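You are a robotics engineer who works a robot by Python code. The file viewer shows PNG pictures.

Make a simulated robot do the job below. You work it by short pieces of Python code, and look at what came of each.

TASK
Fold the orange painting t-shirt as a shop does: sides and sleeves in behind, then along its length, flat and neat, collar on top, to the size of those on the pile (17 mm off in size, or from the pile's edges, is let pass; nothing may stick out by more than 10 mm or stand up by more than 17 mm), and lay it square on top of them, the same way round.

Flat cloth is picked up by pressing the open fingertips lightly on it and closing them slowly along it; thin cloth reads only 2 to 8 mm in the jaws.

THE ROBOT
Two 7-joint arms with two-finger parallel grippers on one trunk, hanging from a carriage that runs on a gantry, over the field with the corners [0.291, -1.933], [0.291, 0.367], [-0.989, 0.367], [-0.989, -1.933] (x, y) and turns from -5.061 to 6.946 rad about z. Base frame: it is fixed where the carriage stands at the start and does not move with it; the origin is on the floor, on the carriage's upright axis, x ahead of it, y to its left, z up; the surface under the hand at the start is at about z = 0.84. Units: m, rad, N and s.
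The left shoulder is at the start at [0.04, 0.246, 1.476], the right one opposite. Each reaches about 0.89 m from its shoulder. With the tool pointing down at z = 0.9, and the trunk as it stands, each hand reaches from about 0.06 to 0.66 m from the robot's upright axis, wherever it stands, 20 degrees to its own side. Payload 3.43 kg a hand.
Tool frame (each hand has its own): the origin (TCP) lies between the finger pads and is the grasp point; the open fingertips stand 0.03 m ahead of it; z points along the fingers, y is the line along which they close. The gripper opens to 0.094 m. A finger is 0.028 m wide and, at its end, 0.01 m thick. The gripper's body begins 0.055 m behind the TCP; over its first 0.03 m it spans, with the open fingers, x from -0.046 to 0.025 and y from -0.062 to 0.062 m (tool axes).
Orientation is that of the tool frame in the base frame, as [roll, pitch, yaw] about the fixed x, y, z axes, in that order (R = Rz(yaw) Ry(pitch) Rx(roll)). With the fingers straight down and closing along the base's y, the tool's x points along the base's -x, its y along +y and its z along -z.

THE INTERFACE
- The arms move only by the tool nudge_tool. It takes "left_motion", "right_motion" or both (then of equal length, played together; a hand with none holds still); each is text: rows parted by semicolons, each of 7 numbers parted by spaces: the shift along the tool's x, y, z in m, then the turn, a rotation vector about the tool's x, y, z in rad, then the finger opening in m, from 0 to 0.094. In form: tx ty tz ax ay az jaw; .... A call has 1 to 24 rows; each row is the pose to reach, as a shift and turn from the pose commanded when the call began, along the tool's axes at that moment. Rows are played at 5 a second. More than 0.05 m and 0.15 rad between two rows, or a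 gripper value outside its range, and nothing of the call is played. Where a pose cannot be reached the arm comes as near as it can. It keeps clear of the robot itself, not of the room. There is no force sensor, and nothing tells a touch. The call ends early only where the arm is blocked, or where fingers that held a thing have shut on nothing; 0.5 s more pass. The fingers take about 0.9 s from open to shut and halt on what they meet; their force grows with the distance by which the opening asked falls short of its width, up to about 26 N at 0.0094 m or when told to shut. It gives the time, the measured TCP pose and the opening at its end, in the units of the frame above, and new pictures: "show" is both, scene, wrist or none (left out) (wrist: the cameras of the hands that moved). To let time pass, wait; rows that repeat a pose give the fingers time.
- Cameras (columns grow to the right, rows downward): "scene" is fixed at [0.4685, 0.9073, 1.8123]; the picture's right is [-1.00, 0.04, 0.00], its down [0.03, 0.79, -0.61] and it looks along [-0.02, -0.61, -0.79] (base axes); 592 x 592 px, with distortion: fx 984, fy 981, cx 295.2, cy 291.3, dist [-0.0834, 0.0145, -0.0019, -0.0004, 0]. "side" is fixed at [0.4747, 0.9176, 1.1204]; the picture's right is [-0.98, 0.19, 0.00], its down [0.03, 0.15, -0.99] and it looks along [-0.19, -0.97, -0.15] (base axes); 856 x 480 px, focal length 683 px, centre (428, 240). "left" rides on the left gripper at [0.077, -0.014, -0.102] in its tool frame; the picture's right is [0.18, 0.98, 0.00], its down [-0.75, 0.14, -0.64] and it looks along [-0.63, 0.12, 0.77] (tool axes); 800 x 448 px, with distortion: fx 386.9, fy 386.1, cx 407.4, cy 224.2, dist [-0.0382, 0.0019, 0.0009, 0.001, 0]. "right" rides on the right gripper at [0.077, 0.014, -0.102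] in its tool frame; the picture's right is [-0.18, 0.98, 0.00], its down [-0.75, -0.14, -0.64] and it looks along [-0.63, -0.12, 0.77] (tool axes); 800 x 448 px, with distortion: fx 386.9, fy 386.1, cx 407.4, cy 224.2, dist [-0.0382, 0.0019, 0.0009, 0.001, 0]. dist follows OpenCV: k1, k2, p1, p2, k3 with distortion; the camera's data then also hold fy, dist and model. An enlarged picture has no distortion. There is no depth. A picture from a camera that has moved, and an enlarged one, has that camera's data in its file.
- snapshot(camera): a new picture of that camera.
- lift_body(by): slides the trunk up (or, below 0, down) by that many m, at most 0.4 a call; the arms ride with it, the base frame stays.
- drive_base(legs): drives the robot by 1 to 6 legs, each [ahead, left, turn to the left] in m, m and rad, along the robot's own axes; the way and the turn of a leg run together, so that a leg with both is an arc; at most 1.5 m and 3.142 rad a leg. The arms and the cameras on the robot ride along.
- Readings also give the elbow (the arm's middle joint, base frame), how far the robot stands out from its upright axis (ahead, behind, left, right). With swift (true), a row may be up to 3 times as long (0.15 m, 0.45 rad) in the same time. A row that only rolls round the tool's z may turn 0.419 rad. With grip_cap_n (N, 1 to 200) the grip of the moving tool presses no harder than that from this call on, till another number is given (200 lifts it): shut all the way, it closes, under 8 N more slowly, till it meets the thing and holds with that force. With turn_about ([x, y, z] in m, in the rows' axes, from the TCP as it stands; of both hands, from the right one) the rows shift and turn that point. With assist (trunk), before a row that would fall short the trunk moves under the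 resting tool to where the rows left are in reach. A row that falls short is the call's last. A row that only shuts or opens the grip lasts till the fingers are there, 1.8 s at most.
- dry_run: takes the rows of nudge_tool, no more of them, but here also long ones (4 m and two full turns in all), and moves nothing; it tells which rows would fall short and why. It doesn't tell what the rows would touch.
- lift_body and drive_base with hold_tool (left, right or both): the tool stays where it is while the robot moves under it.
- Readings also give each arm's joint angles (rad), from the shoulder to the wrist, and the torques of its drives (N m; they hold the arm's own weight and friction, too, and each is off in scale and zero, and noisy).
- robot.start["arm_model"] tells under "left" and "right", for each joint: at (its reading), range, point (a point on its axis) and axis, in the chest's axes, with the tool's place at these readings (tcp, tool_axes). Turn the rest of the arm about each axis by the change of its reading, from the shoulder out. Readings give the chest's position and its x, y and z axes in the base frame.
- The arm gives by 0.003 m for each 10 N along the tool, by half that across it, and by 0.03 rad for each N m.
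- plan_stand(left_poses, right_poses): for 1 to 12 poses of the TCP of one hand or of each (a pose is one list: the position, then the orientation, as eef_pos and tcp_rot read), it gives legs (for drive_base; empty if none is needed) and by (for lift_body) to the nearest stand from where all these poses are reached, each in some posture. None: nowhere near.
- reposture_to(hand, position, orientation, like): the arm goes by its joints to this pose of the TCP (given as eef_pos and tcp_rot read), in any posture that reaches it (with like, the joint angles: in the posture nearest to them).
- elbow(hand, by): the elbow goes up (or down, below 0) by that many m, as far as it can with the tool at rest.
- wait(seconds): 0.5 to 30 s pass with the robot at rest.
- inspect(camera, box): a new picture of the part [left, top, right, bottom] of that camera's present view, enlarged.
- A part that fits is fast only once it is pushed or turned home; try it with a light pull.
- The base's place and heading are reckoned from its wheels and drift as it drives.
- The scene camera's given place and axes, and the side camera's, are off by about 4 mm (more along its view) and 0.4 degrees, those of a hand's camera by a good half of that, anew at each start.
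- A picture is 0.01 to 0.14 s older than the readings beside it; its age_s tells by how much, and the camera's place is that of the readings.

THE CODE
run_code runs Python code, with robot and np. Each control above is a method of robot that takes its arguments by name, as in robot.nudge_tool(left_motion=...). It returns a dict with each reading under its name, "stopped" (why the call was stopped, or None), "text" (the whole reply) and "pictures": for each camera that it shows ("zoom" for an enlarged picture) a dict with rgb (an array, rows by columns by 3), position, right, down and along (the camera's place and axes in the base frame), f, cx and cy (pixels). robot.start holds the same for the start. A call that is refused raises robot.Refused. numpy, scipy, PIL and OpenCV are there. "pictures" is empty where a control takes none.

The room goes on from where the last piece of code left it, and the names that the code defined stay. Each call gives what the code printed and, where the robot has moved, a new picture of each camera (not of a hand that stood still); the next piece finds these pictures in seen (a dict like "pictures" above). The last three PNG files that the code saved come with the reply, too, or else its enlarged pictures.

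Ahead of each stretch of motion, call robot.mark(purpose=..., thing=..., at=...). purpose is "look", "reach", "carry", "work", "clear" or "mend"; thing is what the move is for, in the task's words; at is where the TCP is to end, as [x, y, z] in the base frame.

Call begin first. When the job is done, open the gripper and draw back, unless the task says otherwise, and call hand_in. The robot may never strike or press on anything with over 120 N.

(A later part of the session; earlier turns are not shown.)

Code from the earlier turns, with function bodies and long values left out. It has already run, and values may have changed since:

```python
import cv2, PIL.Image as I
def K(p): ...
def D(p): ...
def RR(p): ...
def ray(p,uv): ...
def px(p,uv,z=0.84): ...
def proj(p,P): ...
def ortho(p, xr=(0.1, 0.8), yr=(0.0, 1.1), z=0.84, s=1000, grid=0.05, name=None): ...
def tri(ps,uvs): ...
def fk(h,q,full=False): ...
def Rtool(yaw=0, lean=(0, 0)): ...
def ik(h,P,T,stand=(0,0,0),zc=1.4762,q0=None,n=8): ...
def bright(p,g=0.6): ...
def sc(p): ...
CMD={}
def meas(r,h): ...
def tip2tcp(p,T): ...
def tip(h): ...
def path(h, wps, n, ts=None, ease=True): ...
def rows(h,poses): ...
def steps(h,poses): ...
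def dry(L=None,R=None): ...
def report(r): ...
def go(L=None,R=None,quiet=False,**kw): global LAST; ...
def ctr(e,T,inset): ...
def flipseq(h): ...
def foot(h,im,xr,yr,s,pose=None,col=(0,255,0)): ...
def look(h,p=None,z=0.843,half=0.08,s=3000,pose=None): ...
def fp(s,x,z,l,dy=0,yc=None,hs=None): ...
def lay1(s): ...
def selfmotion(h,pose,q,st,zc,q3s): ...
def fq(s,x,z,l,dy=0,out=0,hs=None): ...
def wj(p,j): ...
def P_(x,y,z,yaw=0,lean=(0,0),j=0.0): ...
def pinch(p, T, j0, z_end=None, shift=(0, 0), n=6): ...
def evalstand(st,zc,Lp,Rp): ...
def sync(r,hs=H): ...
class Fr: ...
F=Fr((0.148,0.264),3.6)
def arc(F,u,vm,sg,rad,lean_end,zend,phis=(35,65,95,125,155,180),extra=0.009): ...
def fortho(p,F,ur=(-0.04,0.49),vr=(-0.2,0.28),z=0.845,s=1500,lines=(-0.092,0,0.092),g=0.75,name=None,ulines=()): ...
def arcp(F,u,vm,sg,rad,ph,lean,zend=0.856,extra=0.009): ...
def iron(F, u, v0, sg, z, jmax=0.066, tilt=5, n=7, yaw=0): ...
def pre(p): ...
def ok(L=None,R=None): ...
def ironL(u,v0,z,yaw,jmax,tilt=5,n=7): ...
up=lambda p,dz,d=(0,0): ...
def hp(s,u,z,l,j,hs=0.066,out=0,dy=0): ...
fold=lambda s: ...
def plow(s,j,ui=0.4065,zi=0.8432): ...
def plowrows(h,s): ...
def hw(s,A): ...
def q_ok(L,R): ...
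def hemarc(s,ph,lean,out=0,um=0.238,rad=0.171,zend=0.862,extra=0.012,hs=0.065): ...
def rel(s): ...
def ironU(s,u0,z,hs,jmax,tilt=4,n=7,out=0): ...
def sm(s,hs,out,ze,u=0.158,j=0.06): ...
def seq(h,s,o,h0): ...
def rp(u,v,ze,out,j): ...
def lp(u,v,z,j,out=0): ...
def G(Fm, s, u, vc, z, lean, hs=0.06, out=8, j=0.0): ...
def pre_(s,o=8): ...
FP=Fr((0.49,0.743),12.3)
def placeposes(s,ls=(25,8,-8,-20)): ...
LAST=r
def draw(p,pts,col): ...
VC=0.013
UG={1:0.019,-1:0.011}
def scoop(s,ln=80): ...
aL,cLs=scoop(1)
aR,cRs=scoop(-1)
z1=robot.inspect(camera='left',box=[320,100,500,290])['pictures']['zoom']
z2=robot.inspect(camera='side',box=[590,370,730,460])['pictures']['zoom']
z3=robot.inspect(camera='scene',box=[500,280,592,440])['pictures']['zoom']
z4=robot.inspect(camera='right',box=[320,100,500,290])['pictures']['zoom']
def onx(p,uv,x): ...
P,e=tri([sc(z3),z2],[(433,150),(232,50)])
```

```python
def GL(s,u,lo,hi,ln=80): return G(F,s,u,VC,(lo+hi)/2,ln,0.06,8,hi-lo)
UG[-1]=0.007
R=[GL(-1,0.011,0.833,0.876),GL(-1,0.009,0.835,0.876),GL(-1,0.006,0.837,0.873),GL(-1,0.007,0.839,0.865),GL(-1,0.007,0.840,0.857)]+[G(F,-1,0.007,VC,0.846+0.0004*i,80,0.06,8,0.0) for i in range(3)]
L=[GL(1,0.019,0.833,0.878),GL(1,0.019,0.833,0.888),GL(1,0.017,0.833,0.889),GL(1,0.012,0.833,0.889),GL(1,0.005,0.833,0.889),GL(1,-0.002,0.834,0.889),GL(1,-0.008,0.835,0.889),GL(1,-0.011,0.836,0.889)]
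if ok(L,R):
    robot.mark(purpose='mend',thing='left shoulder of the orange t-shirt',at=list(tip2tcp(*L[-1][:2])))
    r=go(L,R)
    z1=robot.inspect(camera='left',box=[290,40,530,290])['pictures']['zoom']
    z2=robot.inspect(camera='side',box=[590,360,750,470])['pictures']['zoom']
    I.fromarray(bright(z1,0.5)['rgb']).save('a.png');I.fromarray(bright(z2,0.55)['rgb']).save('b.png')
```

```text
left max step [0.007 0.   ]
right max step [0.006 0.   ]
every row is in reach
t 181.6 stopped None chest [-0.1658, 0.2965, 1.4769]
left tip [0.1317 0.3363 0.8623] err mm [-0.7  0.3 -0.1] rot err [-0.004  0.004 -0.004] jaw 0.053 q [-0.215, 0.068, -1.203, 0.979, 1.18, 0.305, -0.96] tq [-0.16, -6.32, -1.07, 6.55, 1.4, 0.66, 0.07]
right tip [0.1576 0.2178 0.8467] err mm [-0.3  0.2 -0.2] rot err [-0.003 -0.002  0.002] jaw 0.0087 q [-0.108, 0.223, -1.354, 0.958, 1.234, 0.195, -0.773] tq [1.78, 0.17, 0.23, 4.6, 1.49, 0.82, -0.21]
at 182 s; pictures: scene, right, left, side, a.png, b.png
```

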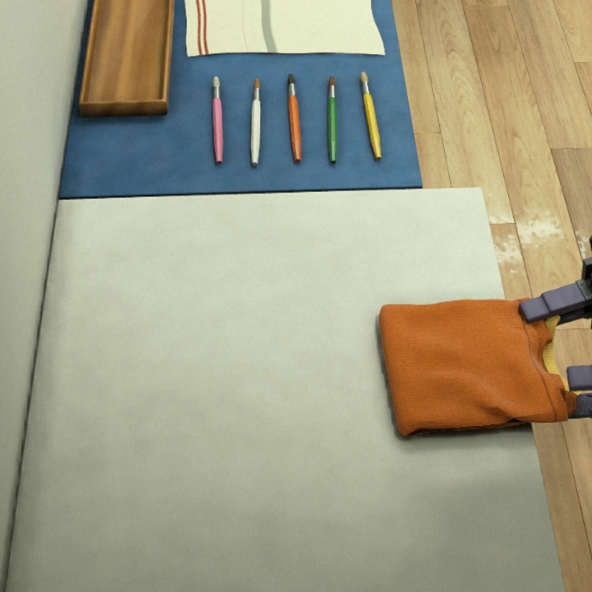

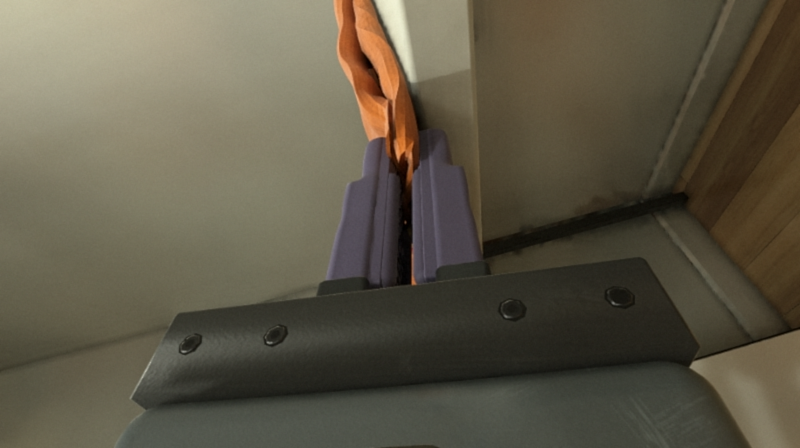

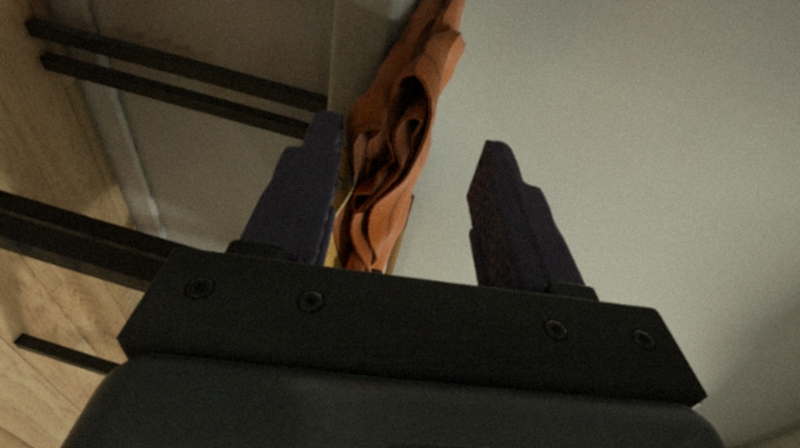

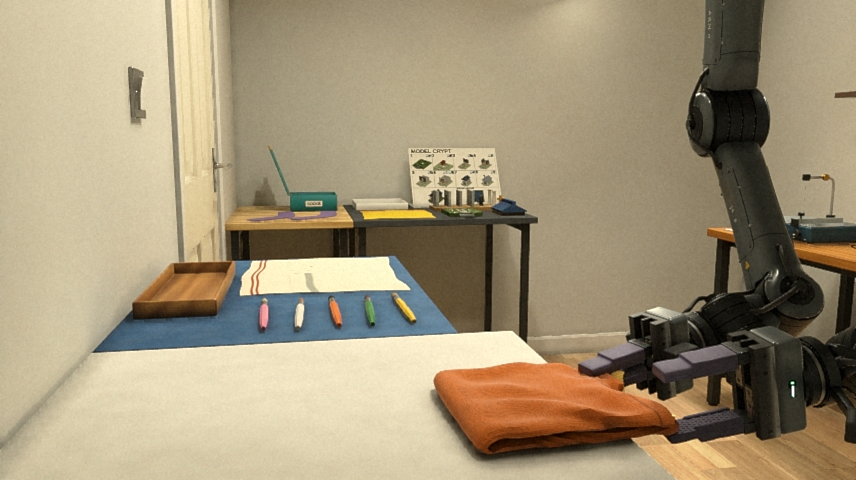

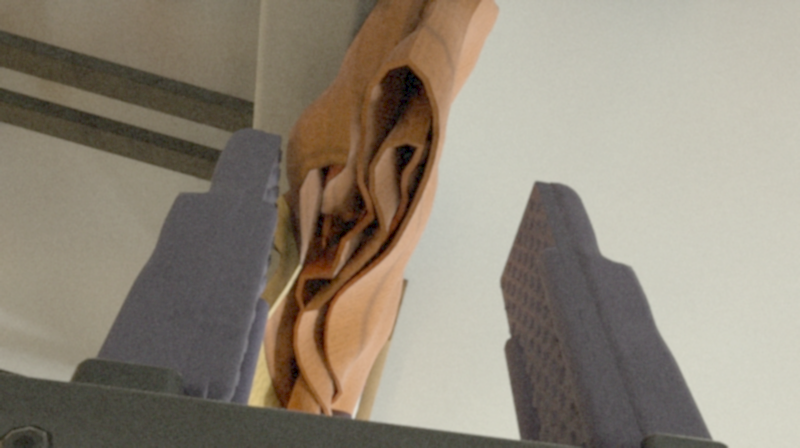

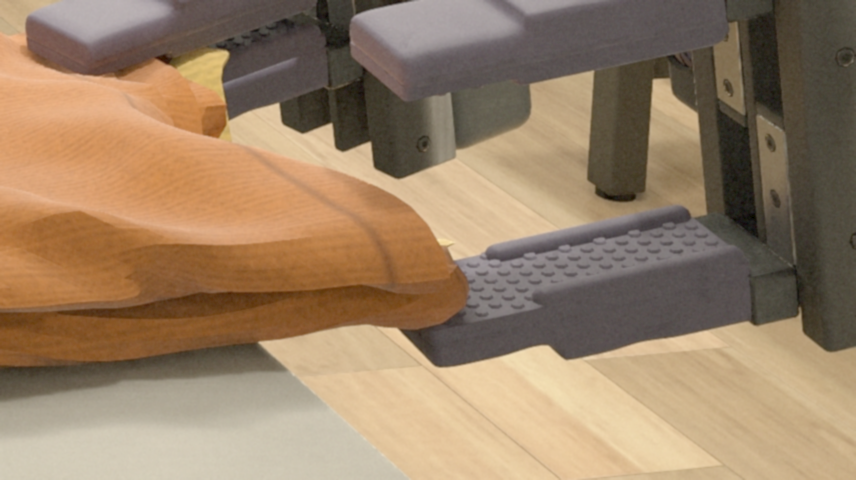

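```python
L=path('left',[GL(1,-0.009,0.812,0.882),GL(1,0.0,0.787,0.877),GL(1,0.025,0.783,0.876),GL(1,0.048,0.783,0.876)],10,ts=[3,5.5,8,10])
if ok(L,None):
    r=go(L,None)
    z1=robot.inspect(camera='left',box=[260,60,560,290])['pictures']['zoom']
    z2=robot.inspect(camera='side',box=[590,360,750,470])['pictures']['zoom']
    I.fromarray(bright(z1,0.5)['rgb']).save('a.png');I.fromarray(bright(z2,0.55)['rgb']).save('b.png')
```

```text
left max step [0.013 0.   ]
every row is in reach
t 184.1 stopped None chest [-0.1659, 0.2965, 1.4769]
left tip [0.1905 0.34   0.8296] err mm [-0.8  0.3  0.1] rot err [-0.004  0.002 -0.004] jaw 0.0908 q [-0.093, -0.073, -1.068, 0.667, 1.082, 0.412, -0.857] tq [3.45, -7.52, -0.88, 6.13, 1.69, 0.54, 0.01]
right tip [0.1574 0.2177 0.8466] err mm [-0.5  0.1 -0.3] rot err [-0.003 -0.002  0.002] jaw 0.0087 q [-0.108, 0.223, -1.354, 0.958, 1.234, 0.195, -0.773] tq [1.98, 0.21, 0.25, 4.58, 1.49, 0.81, -0.22]
at 184 s; pictures: scene, left, side, a.png, b.png
```

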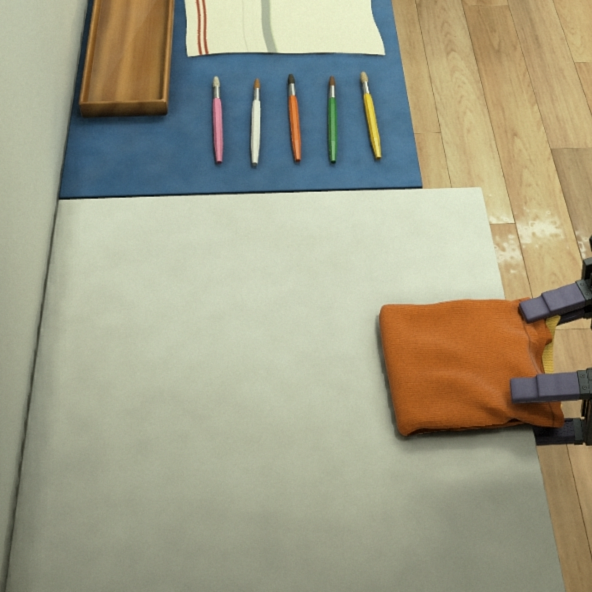

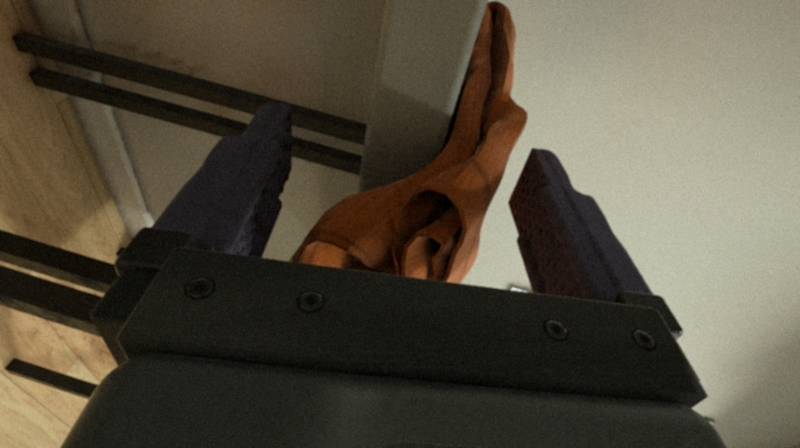

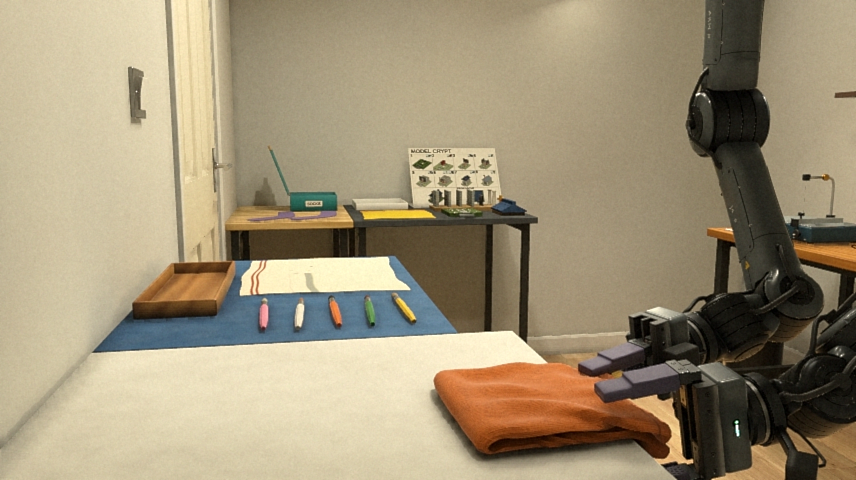

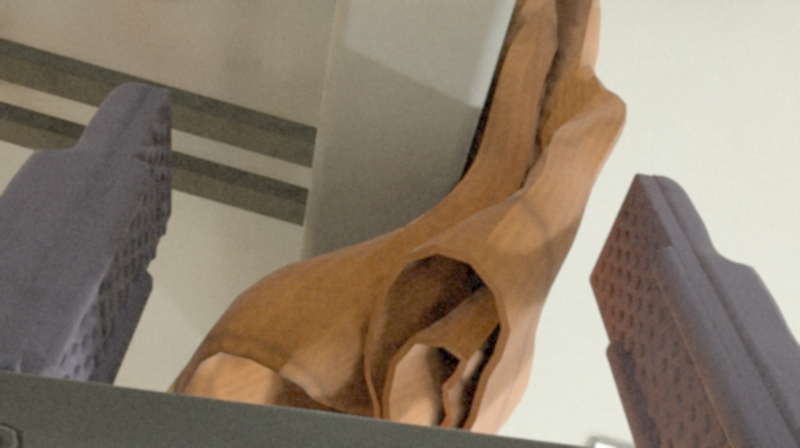

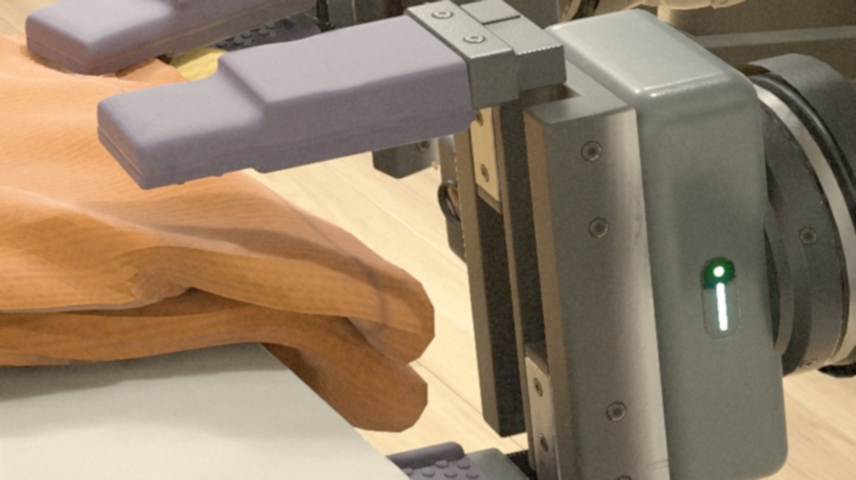

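```python
import inspect as _i
print(CMD)
print(UG,VC)
s1=robot.snapshot(camera='side'); s2=robot.snapshot(camera='left'); s3=robot.snapshot(camera='scene')
print(s1['text'])
I.fromarray(s1['pictures']['side']['rgb']).save('a.png')
I.fromarray(s2['pictures']['left']['rgb']).save('b.png')
I.fromarray(s3['pictures']['scene']['rgb']).save('c.png')
```

```text
{'left': [array([0.16186043, 0.34219981, 0.83465875]), array([[ 0.07460885,  0.17330552,  0.98203804],
       [ 0.99691999,  0.01090346, -0.07766367],
       [-0.02416716,  0.98480775, -0.17195825]]), np.float64(0.09299999999999997)], 'right': [array([0.12900053, 0.21152828, 0.85195875]), array([[ 0.19896774, -0.17330552,  0.96456054],
       [-0.97970801, -0.01090346,  0.20013328],
       [-0.02416716, -0.98480775, -0.17195825]]), 0.0]}
{1: 0.019, -1: 0.007} 0.013
taken
at 184 s; pictures: a.png, b.png, c.png
```

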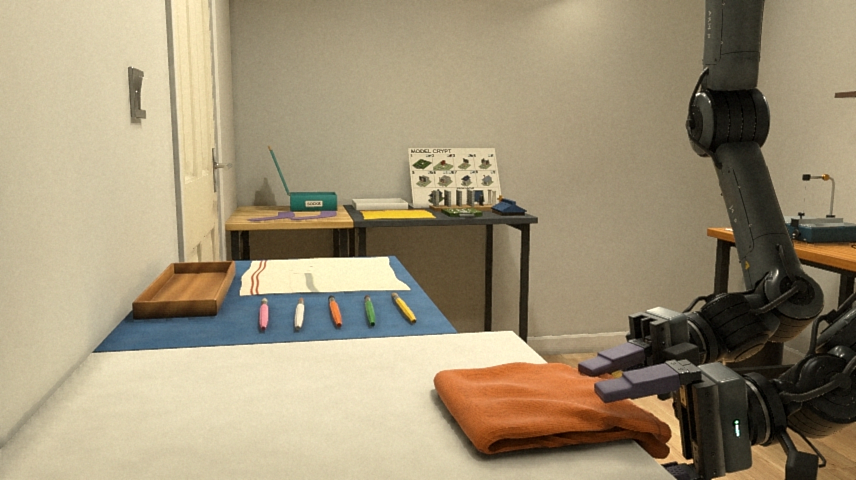

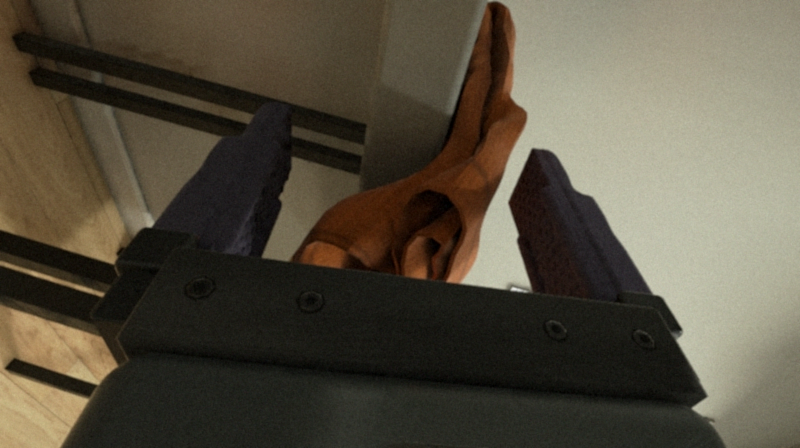

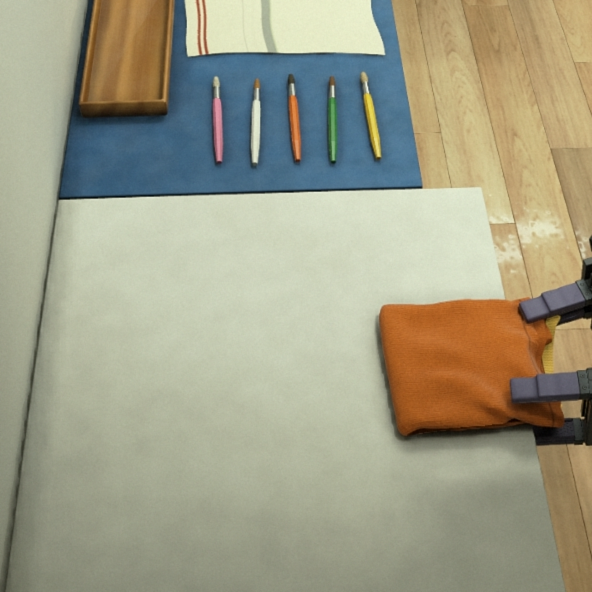

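```python
z1=robot.inspect(camera='side',box=[560,330,760,480]); p=z1['pictures']['zoom']
I.fromarray(bright(p,0.75)['rgb']).save('a.png')
print(p['rgb'].shape)
z2=robot.inspect(camera='scene',box=[472,330,592,460]); p2=z2['pictures']['zoom']
I.fromarray(bright(p2,0.75)['rgb']).save('b.png')
print(F.o,F.a,F.n)
```

```text
(480, 856, 3)
[0.148 0.264] [0.99802673 0.06279052] [-0.06279052  0.99802673]
at 184 s; pictures: a.png, b.png
```

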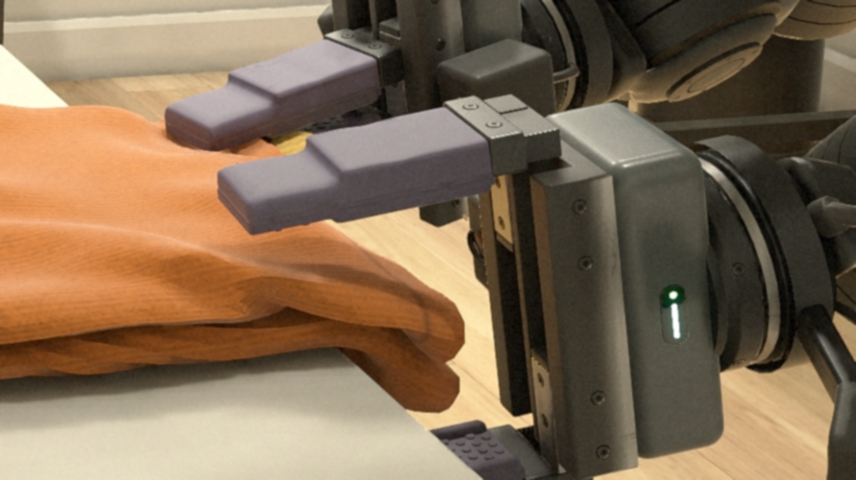

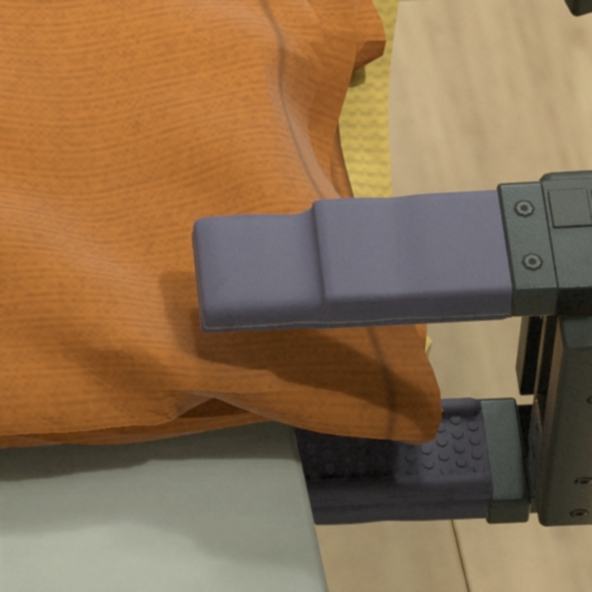

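```python
def ony(p,uv,y):
    d=ray(p,uv); t=(y-p['position'][1])/d[:,1]; return p['position']+d*t[:,None]
for y in (0.35,0.365):
    P=ony(p,[(465,335),(458,385),(435,411),(340,348),(218,180),(245,232)],y); print(y,P.round(4))
# where the pads are, as the side camera sees them
T=CMD['left'][1]; t=tip('left')
for sgn in (1,-1):
    for dx in (-0.014,0.014):
        q=t+T[:,1]*sgn*0.0465+T[:,0]*dx; print(sgn,dx,q.round(4),proj(p,q).round(0), F.uv(q[:2]) if True else '')
```

```text
0.35 [[0.1267 0.35   0.8348]
 [0.128  0.35   0.8189]
 [0.1352 0.35   0.8112]
 [0.1673 0.35   0.8342]
 [0.2083 0.35   0.8895]
 [0.1992 0.35   0.8729]]
0.365 [[0.1359 0.365  0.8423]
 [0.1372 0.365  0.8269]
 [0.1441 0.365  0.8194]
 [0.1754 0.365  0.8418]
 [0.2153 0.365  0.8956]
 [0.2065 0.365  0.8795]]
1 -0.014 [0.1983 0.3264 0.8756] [[214. 194.]] [0.05415582 0.05913625]
1 0.014 [0.2004 0.3543 0.875 ] [[248. 231.]] [0.05799346 0.08686375]
-1 -0.014 [0.1822 0.3254 0.784 ] [[250. 470.]] [0.03800654 0.05913625]
-1 0.014 [0.1843 0.3533 0.7834] [[285. 518.]] [0.04184418 0.08686375]
at 184 s; pictures: none, as the robot has not moved
```

```python
robot.mark(purpose='reach',thing='orange painting t-shirt',at=[float(v) for v in tip2tcp(*G(F,1,0.019,VC,0.846,80)[:2])])
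wp=[GL(1,0.047,0.791,0.877),GL(1,0.034,0.802,0.877),GL(1,0.025,0.811,0.877),GL(1,0.020,0.824,0.876),GL(1,0.018,0.836,0.874)]
L=path('left',wp,10,ts=[1,2.2,3.2,4.2,5.2])
for p_,T_,j_ in L:
    q=p_-T_[:,1]*j_/2+T_[:,0]*0.014; print(F.uv(q[:2]).round(4),q[2].round(4),round(j_,4))
if ok(L,None):
    r=go(L,None,show='both')
    z1=robot.inspect(camera='side',box=[560,330,760,480]); p=z1['pictures']['zoom']
    I.fromarray(bright(p,0.75)['rgb']).save('a.png')
    z2=robot.inspect(camera='scene',box=[472,330,592,460]); p2=z2['pictures']['zoom']
    I.fromarray(bright(p2,0.75)['rgb']).save('b.png')
```

```text
[0.0419 0.0869] 0.7861 0.0906
[0.0417 0.0869] 0.7894 0.0876
[0.04   0.0869] 0.7939 0.0834
[0.0326 0.0869] 0.7996 0.0777
[0.0258 0.0869] 0.8057 0.0714
[0.0207 0.0869] 0.8123 0.0647
[0.0181 0.0869] 0.8204 0.056
[0.017  0.0869] 0.8269 0.0487
[0.0166 0.0869] 0.8319 0.0429
[0.0166 0.0869] 0.836 0.038
left max step [0.008 0.   ]
every row is in reach
t 186.4 stopped None chest [-0.1658, 0.2965, 1.4772]
left tip [0.1613 0.3381 0.8551] err mm [-0.   0.3  0.1] rot err [-0.004  0.001 -0.004] jaw 0.0376 q [-0.152, 0.042, -1.197, 0.902, 1.159, 0.286, -0.916] tq [0.66, -6.29, -0.84, 6.33, 1.47, 0.57, 0.02]
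right tip [0.1576 0.2177 0.8467] err mm [-0.3  0.1 -0.2] rot err [-0.003 -0.002  0.002] jaw 0.0087 q [-0.106, 0.222, -1.354, 0.956, 1.234, 0.195, -0.771] tq [1.73, 0.5, 0.16, 4.55, 1.5, 0.81, -0.23]
at 186 s; pictures: scene, left, side, a.png, b.png
```

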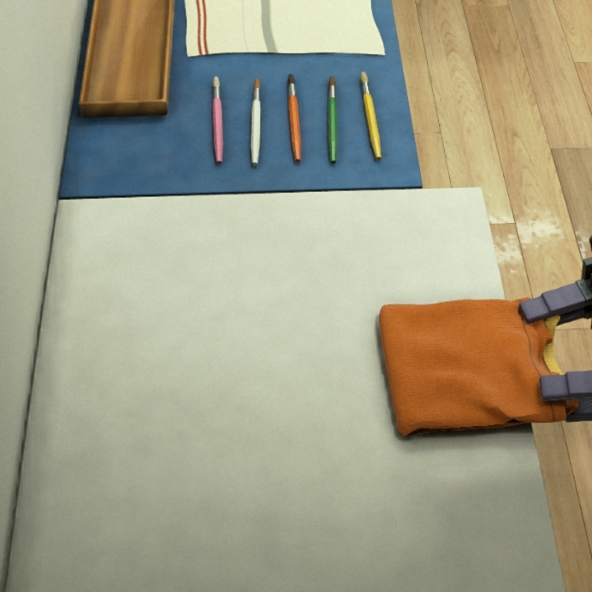

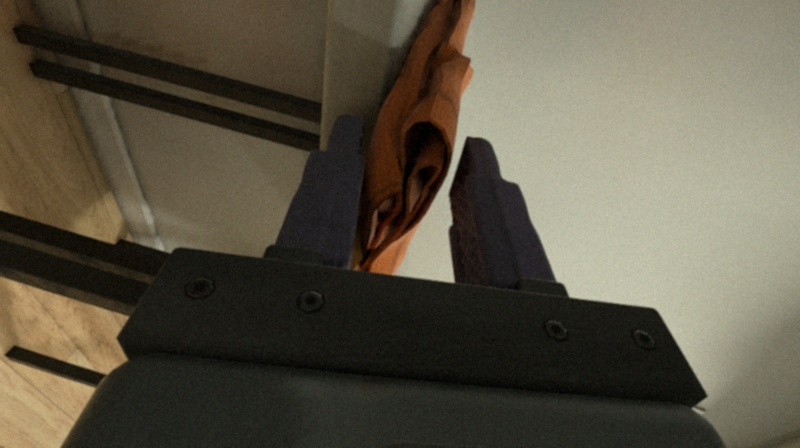

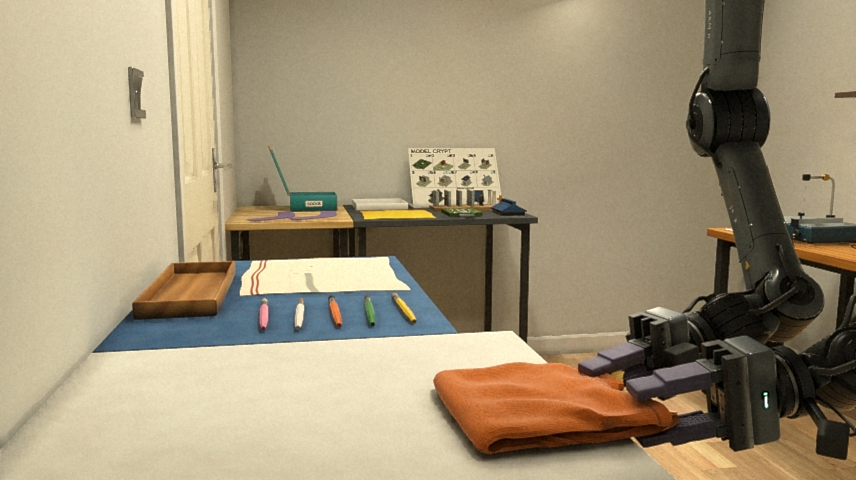

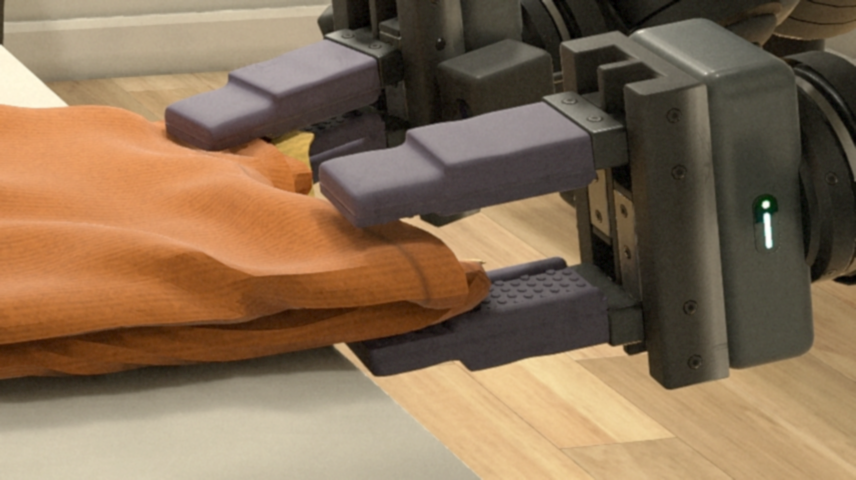

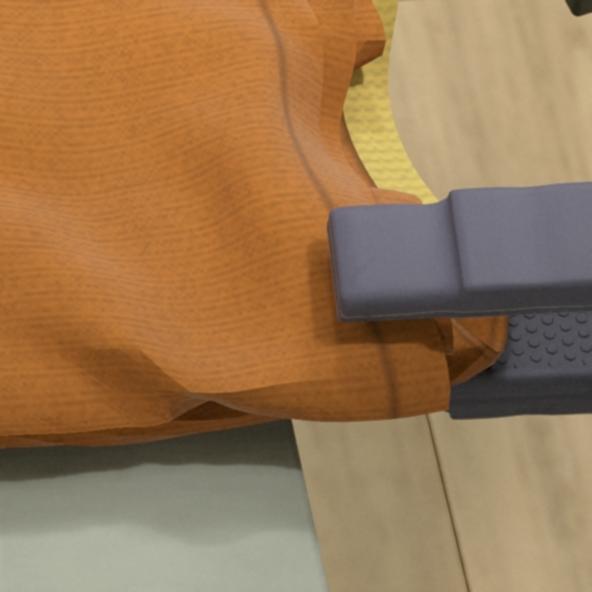

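```python
L=[GL(1,0.019,0.838,0.866),GL(1,0.019,0.840,0.857),G(F,1,0.019,VC,0.8462,80,0.06,8,0.008),G(F,1,0.019,VC,0.8462,80,0.06,8,0.0)]
if ok(L,None):
    r=go(L,None,show='both')
    z1=robot.inspect(camera='side',box=[560,330,760,480]); p=z1['pictures']['zoom']
    I.fromarray(bright(p,0.75)['rgb']).save('a.png')
    z2=robot.inspect(camera='scene',box=[362,250,592,480]); p2=z2['pictures']['zoom']
    I.fromarray(bright(p2,0.75)['rgb']).save('b.png')
    print(r['text'])
```

```text
left max step [0.003 0.   ]
every row is in reach
t 187.9 stopped None chest [-0.1658, 0.2965, 1.4772]
left tip [0.1618 0.3374 0.8463] err mm [-0.6 -0.5 -0.1] rot err [-0.002 -0.006 -0.006] jaw 0.0093 q [-0.145, 0.0, -1.169, 0.813, 1.157, 0.333, -0.881] tq [1.76, -7.1, -0.59, 5.36, 1.47, 0.5, 0.08]
right tip [0.1576 0.2178 0.8466] err mm [-0.3  0.2 -0.3] rot err [-0.003 -0.002  0.002] jaw 0.0087 q [-0.108, 0.222, -1.354, 0.956, 1.234, 0.197, -0.771] tq [1.62, 0.12, 0.4, 4.58, 1.51, 0.81, -0.23]
time: 187.9
left_eef_pos: [0.1323, 0.3399, 0.8513]
left_tcp_rot: [1.738, 0.026, 1.49]
left_grip_width: 0.0093
left_joint angles: [-0.145, 0.0, -1.169, 0.813, 1.157, 0.333, -0.881]
left_joint torques: [1.76, -7.1, -0.59, 5.36, 1.47, 0.5, 0.08]
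left_elbow: [-0.172, 0.514, 1.14]
right_eef_pos: [0.1287, 0.2117, 0.8517]
right_tcp_rot: [-1.742, 0.021, -1.368]
right_grip_width: 0.0087
right_joint angles: [-0.108, 0.222, -1.354, 0.956, 1.234, 0.197, -0.771]
right_joint torques: [1.62, 0.12, 0.4, 4.58, 1.51, 0.81, -0.23]
right_elbow: [-0.143, 0.006, 1.141]
left joints allow a turn about the tool's z of: [2.443, -2.967]
trunk travel left (down, up): [-0.71, 0.071]
robot x, y, heading: [-0.1661, 0.2956, 0.043]
stands out: [0.33, 0.09, 0.31, 0.37]
chest position: [-0.1658, 0.2965, 1.4772]
chest axes: [[0.9991, 0.0425, 0.0], [-0.0425, 0.9991, 0.0], [0.0, 0.0, 1.0]]
at 188 s; pictures: scene, left, side, a.png, b.png
```

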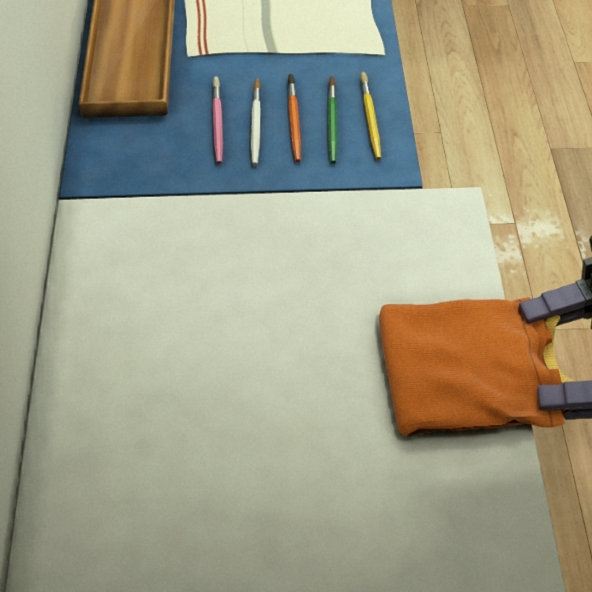

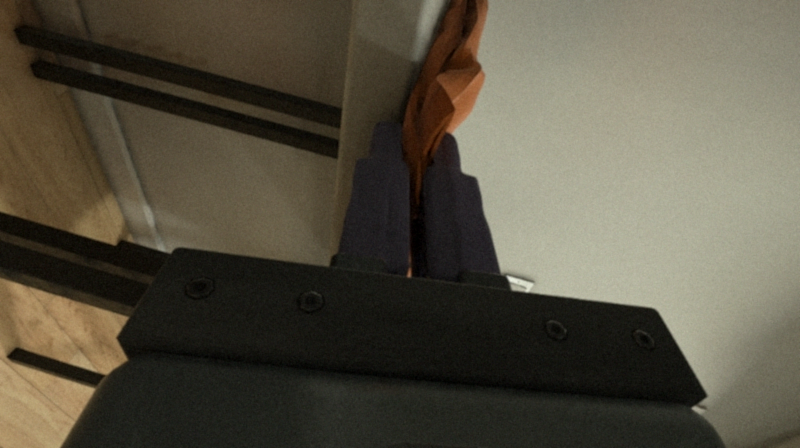

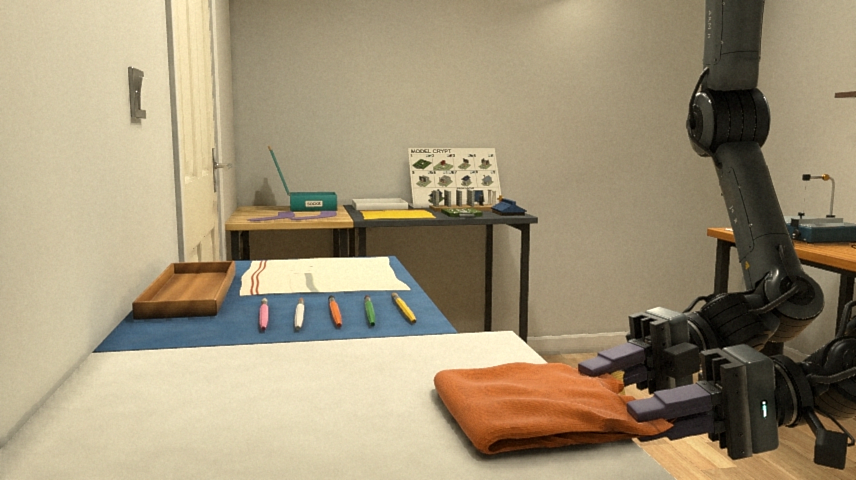

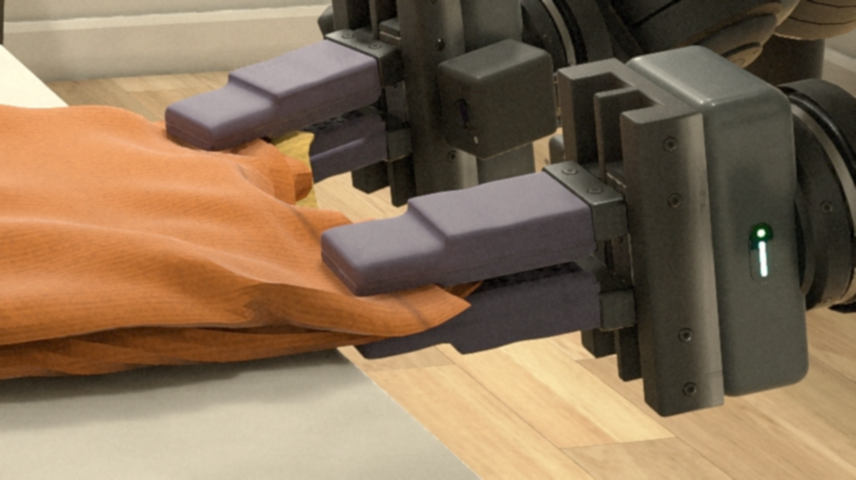

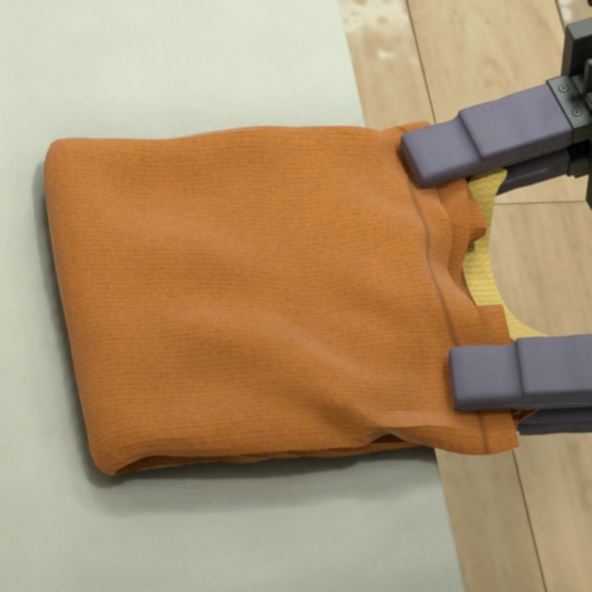

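```python
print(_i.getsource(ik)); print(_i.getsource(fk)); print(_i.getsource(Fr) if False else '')
def GO(Fm,s,u,vc,z,lean,ang=None,j=0.0,hs=0.06):
    a=np.radians(lean if ang is None else ang)
    return G(Fm,s,u+s*0.006*np.sin(a),vc,z-s*0.006*np.cos(a),lean,hs,8,j)
ST0=np.array([-0.1661,0.2956,0.043]); ST1=np.array([0.22,0.362,0.68])
def R2(a): return np.array([[np.cos(a),-np.sin(a)],[np.sin(a),np.cos(a)]])
hov=FP.w(-0.135,0); rel=R2(-ST1[2])@(hov-ST1[:2]); w0=ST0[:2]+R2(ST0[2])@rel; yaw0=12.3-np.degrees(ST1[2]-ST0[2]); print(rel,w0,yaw0)
FH=Fr(tuple(w0),yaw0)
def liftwps(s,ln=20,zh=1.085):
    FM=Fr((0.235,0.345),-5.0)
    return [GO(F,s,0.028,VC,0.903,66,70),GO(F,s,0.062,VC,0.960,48),GO(F,s,0.095,VC+0.005,1.012,34),GO(FM,s,0,0,1.065,25),GO(FH,s,0,0,zh,ln)]
ts=[1,2.1,3.1,4.4,6.6]
L=path('left',liftwps(1),22,ts); R=path('right',liftwps(-1),22,ts)
print([round(np.linalg.norm(a[0]-b[0]),4) for a,b in zip(L,R)])
print(ok(L,R))
```

```text
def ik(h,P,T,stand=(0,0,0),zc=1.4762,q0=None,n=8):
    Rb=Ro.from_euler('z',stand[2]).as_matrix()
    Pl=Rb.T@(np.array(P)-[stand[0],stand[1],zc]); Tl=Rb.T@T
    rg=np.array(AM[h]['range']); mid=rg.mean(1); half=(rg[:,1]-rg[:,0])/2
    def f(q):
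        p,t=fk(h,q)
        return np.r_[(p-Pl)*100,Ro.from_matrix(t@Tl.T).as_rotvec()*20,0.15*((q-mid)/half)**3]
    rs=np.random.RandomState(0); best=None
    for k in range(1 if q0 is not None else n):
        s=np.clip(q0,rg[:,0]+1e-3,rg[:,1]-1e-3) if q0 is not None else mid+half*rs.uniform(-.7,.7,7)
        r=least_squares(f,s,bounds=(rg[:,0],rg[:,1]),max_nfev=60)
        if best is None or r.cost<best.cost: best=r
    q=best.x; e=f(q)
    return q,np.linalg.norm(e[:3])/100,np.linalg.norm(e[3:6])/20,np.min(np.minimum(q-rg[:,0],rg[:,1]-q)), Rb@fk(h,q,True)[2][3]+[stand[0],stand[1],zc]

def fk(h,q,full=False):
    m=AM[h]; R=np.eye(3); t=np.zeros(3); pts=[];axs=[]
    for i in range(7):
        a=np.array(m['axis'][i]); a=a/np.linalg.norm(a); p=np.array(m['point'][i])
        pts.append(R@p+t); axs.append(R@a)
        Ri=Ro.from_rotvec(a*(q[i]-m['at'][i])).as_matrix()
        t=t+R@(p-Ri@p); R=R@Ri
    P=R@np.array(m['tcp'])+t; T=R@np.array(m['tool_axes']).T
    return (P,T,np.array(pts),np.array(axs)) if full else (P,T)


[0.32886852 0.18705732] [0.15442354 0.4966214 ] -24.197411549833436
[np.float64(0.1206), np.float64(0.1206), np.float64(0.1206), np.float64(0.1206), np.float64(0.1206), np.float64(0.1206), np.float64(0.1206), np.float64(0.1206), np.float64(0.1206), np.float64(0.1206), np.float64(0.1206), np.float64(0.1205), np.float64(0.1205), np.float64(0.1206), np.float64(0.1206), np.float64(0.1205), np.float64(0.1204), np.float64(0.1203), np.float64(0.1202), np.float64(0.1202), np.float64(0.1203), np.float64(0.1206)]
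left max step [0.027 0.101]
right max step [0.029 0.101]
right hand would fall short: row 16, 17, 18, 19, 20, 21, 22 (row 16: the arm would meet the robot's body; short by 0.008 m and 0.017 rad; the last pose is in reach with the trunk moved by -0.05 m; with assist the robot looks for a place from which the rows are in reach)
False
at 188 s; pictures: scene, side
```

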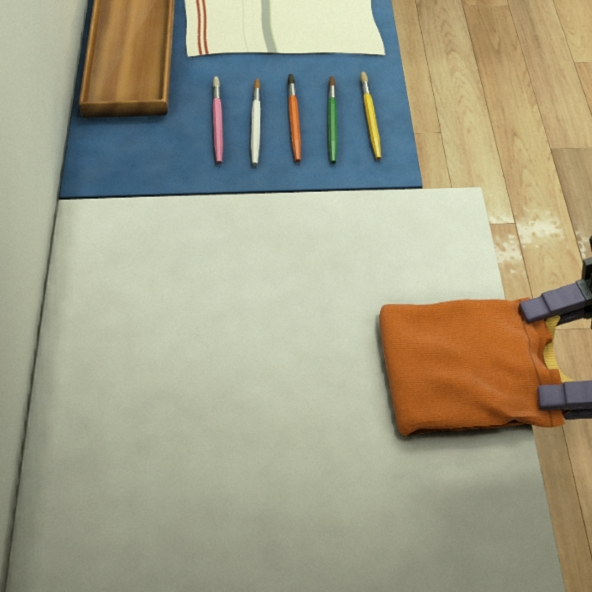

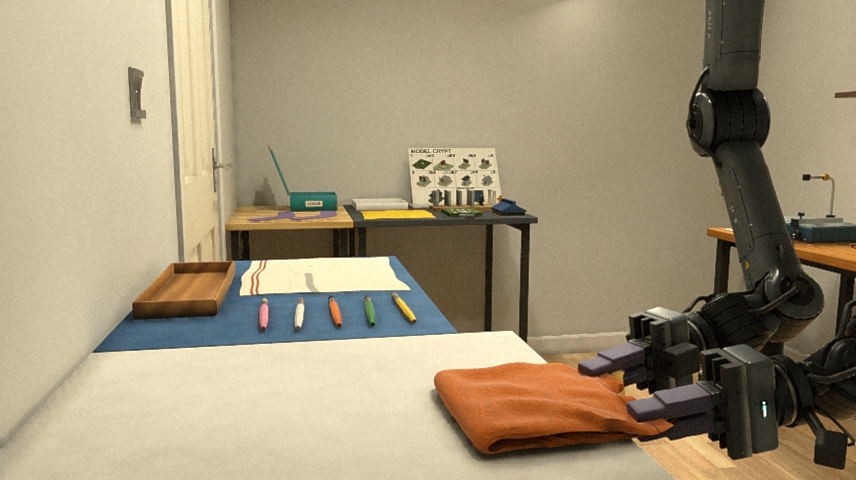

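```python
def mk(uh,zh,ln,ST=ST1):
    hov=FP.w(uh,0); rel=R2(-ST[2])@(hov-ST[:2]); w0=ST0[:2]+R2(ST0[2])@rel; yaw0=12.3-np.degrees(ST[2]-ST0[2])
    FH=Fr(tuple(w0),yaw0); FM=Fr((0.245,0.345),-5.0)
    out=[]
    for s,h in ((1,'left'),(-1,'right')):
        wp=[GO(F,s,0.028,VC,0.903,66,70),GO(F,s,0.062,VC,0.960,48),GO(F,s,0.10,VC+0.005,1.008,35),GO(FM,s,0,0,min(zh,1.055),28),GO(FH,s,0,0,zh,ln)]
        out.append(path(h,wp,20,[1,2.1,3.1,4.4,6.4]))
    return out
for uh in (-0.12,-0.10,-0.08):
    for zh in (1.05,1.065,1.08):
        for ln in (15,25):
            L,R=mk(uh,zh,ln); print(uh,zh,ln,q_ok(L,R)[:150])
```

```text
-0.12 1.05 15 right hand would fall short: row 17, 18, 19, 20 (row 17: the arm would meet the robot's body; short by 0.025 m and 0.052 rad; another posture of the a
-0.12 1.05 25 left hand would fall short: row 16, 20 (row 16: the arm would meet the robot's body; short by 0.021 m and 0.052 rad; another posture of the arm reache
-0.12 1.065 15 right hand would fall short: row 16, 17, 18, 19, 20 (row 16: the arm would meet the robot's body; short by 0.014 m and 0.035 rad; another posture of t
-0.12 1.065 25 right hand would fall short: row 16, 17, 18, 19, 20 (row 16: the arm would meet the robot's body; short by 0.008 m and 0.017 rad; another posture of t
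-0.12 1.08 15 right hand would fall short: row 16, 17, 18, 19, 20 (row 16: the arm would meet the robot's body; short by 0.024 m and 0.052 rad; another posture of t
-0.12 1.08 25 right hand would fall short: row 16, 17, 18, 19, 20 (row 16: the arm would meet the robot's body; short by 0.021 m and 0.035 rad; the last pose is in 
-0.1 1.05 15 right hand would fall short: row 17, 18, 19, 20 (row 17: the arm would meet the robot's body; short by 0.019 m and 0.052 rad; another posture of the a
-0.1 1.05 25 left hand would fall short: row 16 (row 16: the arm would meet the robot's body; short by 0.02 m and 0.052 rad; another posture of the arm reaches the
-0.1 1.065 15 right hand would fall short: row 16, 17, 18, 19, 20 (row 16: the arm would meet the robot's body; short by 0.011 m and 0.035 rad; another posture of t
-0.1 1.065 25 right hand would fall short: row 16, 17, 18, 19, 20 (row 16: the arm would meet the robot's body; short by 0.005 m and 0.017 rad; another posture of t
-0.1 1.08 15 right hand would fall short: row 16, 17, 18, 19, 20 (row 16: the arm would meet the robot's body; short by 0.02 m and 0.052 rad; another posture of th
-0.1 1.08 25 right hand would fall short: row 16, 17, 18, 19, 20 (row 16: the arm would meet the robot's body; short by 0.016 m and 0.035 rad; the last pose is in 
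-0.08 1.05 15 right hand would fall short: row 17, 18, 19, 20 (row 17: the arm would meet the robot's body; short by 0.012 m and 0.035 rad; another posture of the a
-0.08 1.05 25 left hand would fall short: row 16 (row 16: the arm would meet the robot's body; short by 0.019 m and 0.052 rad; another posture of the arm reaches th
-0.08 1.065 15 right hand would fall short: row 16, 17, 18, 19, 20 (row 16: the arm would meet the robot's body; short by 0.007 m and 0.017 rad; another posture of t
-0.08 1.065 25 right hand would fall short: row 17, 18, 19, 20 (row 17: the arm would meet the robot's body; short by 0.022 m and 0.052 rad; another posture of the a
-0.08 1.08 15 right hand would fall short: row 16, 17, 18, 19, 20 (row 16: the arm would meet the robot's body; short by 0.015 m and 0.035 rad; another posture of t
-0.08 1.08 25 right hand would fall short: row 16, 17, 18, 19, 20 (row 16: the arm would meet the robot's body; short by 0.014 m and 0.035 rad; the last pose is in
at 188 s; pictures: scene, side
```

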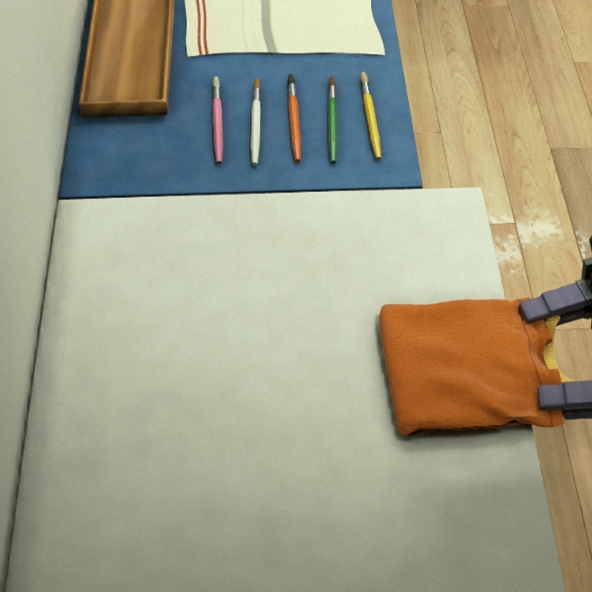

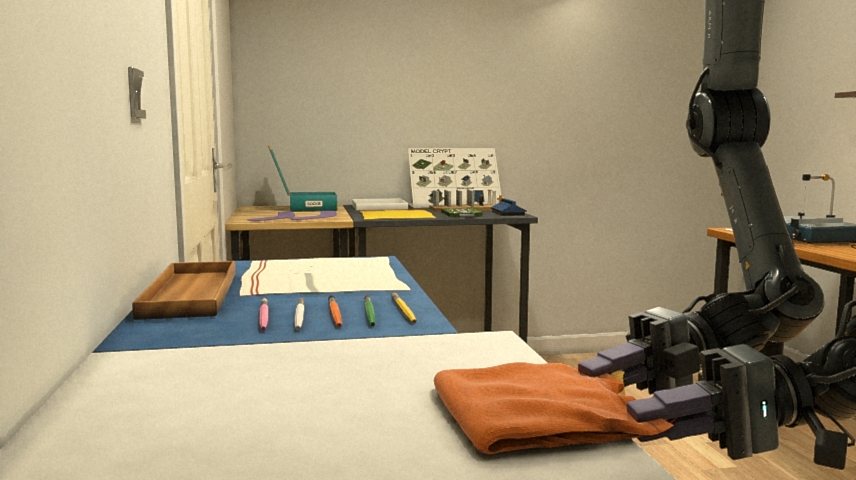

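```python
def relF(ST):
    rel=R2(-ST[2])@(FP.o-np.array(ST[:2])); w0=ST0[:2]+R2(ST0[2])@rel
    return Fr(tuple(w0),12.3-np.degrees(ST[2]-ST0[2]))
def seq(ST,dz=0.0,ls=(25,8,-8,-20),zh=1.065,upto=4):
    FQ=relF(ST); out=[]
    for s in (1,-1):
        wp=[GO(F,s,0.028,VC,0.903,66,70),GO(F,s,0.062,VC,0.960,48),GO(F,s,0.10,VC+0.005,1.008,35)]
        wp+=[GO(FQ,s,-0.11,0,zh-dz,ls[0]),GO(FQ,s,-0.02,0,1.02-dz,ls[1],-30),GO(FQ,s,0.025,0,0.96-dz,ls[2],-60),GO(FQ,s,0.043,0,0.892-dz,ls[3],-90)][:upto]
        out.append(wp)
    return out
import re
def short(t): return 'OK' if t.startswith('every') else re.sub(r'; (another|the last|with assist|no ).*?\)',')',t.replace('would fall short','').replace('\n',' | '))[:230]
for ST in [(0.22,0.362,0.68),(0.15,0.362,0.68),(0.10,0.362,0.68),(0.05,0.362,0.68),(0.15,0.362,0.85),(0.10,0.362,0.85),(0.2,0.362,0.85),(0.2,0.362,1.0),(0.14,0.362,1.0),(0.05,0.362,0.5),(0.12,0.362,0.5),(0.0,0.362,0.35)]:
    L,R=seq(ST); print(ST,short(q_ok(L,R)))
```

```text
(0.22, 0.362, 0.68) left hand : row 4, 7 (row 4: the arm would meet the robot's body; short by 0.111 m and 0.279 rad) | right hand : row 4, 6, 7 (row 4: the arm would meet the robot's body; short by 0.08 m and 0.175 rad)
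(0.15, 0.362, 0.68) left hand : row 4, 7 (row 4: the arm would meet the robot's body; short by 0.08 m and 0.262 rad) | right hand : row 4, 5, 6, 7 (row 4: the arm would meet the robot's body; short by 0.042 m and 0.122 rad)
(0.1, 0.362, 0.68) left hand : row 4, 7 (row 4: the arm would meet the robot's body; short by 0.067 m and 0.244 rad) | right hand : row 4, 6, 7 (row 4: the arm would meet the robot's body; short by 0.019 m and 0.07 rad)
(0.05, 0.362, 0.68) left hand : row 4, 6, 7 (row 4: the arm would meet the robot's body; short by 0.061 m and 0.209 rad) | right hand : row 7 (row 7: the arm is stretched; short by 0.025 m and 0.07 rad)
(0.15, 0.362, 0.85) left hand : row 4, 7 (row 4: the arm would meet the robot's body; short by 0.053 m and 0.314 rad) | right hand : row 4, 5, 6, 7 (row 4: the arm would meet the robot's body; short by 0.033 m and 0.192 rad)
(0.1, 0.362, 0.85) left hand : row 6, 7 (row 6: the arm is stretched; short by 0.007 m and 0.017 rad) | right hand : row 4, 5, 6 (row 4: the arm would meet the robot's body; short by 0.018 m and 0.122 rad)
(0.2, 0.362, 0.85) left hand : row 4, 7 (row 4: the arm would meet the robot's body; short by 0.067 m and 0.349 rad) | right hand : row 4, 5, 6, 7 (row 4: the arm would meet the robot's body; short by 0.058 m and 0.244 rad)
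(0.2, 0.362, 1.0) left hand : row 4, 7 (row 4: the arm would meet the robot's body; short by 0.044 m and 0.401 rad) | right hand : row 4, 5, 6, 7 (row 4: the arm would meet the robot's body; short by 0.046 m and 0.314 rad)
(0.14, 0.362, 1.0) left hand : row 4, 6, 7 (row 4: the arm would meet the robot's body; short by 0.041 m and 0.367 rad) | right hand : row 4, 5, 7 (row 4: the arm would meet the robot's body; short by 0.022 m and 0.244 rad)
(0.05, 0.362, 0.5) left hand : row 4, 7 (row 4: the arm would meet the robot's body; short by 0.088 m and 0.157 rad) | right hand : row 5, 7 (row 5: the arm would meet the robot's body; short by 0.031 m and 0.087 rad)
(0.12, 0.362, 0.5) left hand : row 4, 7 (row 4: the arm would meet the robot's body; short by 0.107 m and 0.175 rad) | right hand : row 5, 6, 7 (row 5: the arm would meet the robot's body; short by 0.028 m and 0.07 rad)
(0.0, 0.362, 0.35) left hand : row 4, 7 (row 4: the arm would meet the robot's body; short by 0.109 m and 0.105 rad) | right hand : row 5, 6, 7 (row 5: the arm would meet the robot's body; short by 0.081 m and 0.209 rad)
at 188 s; pictures: scene, side
```

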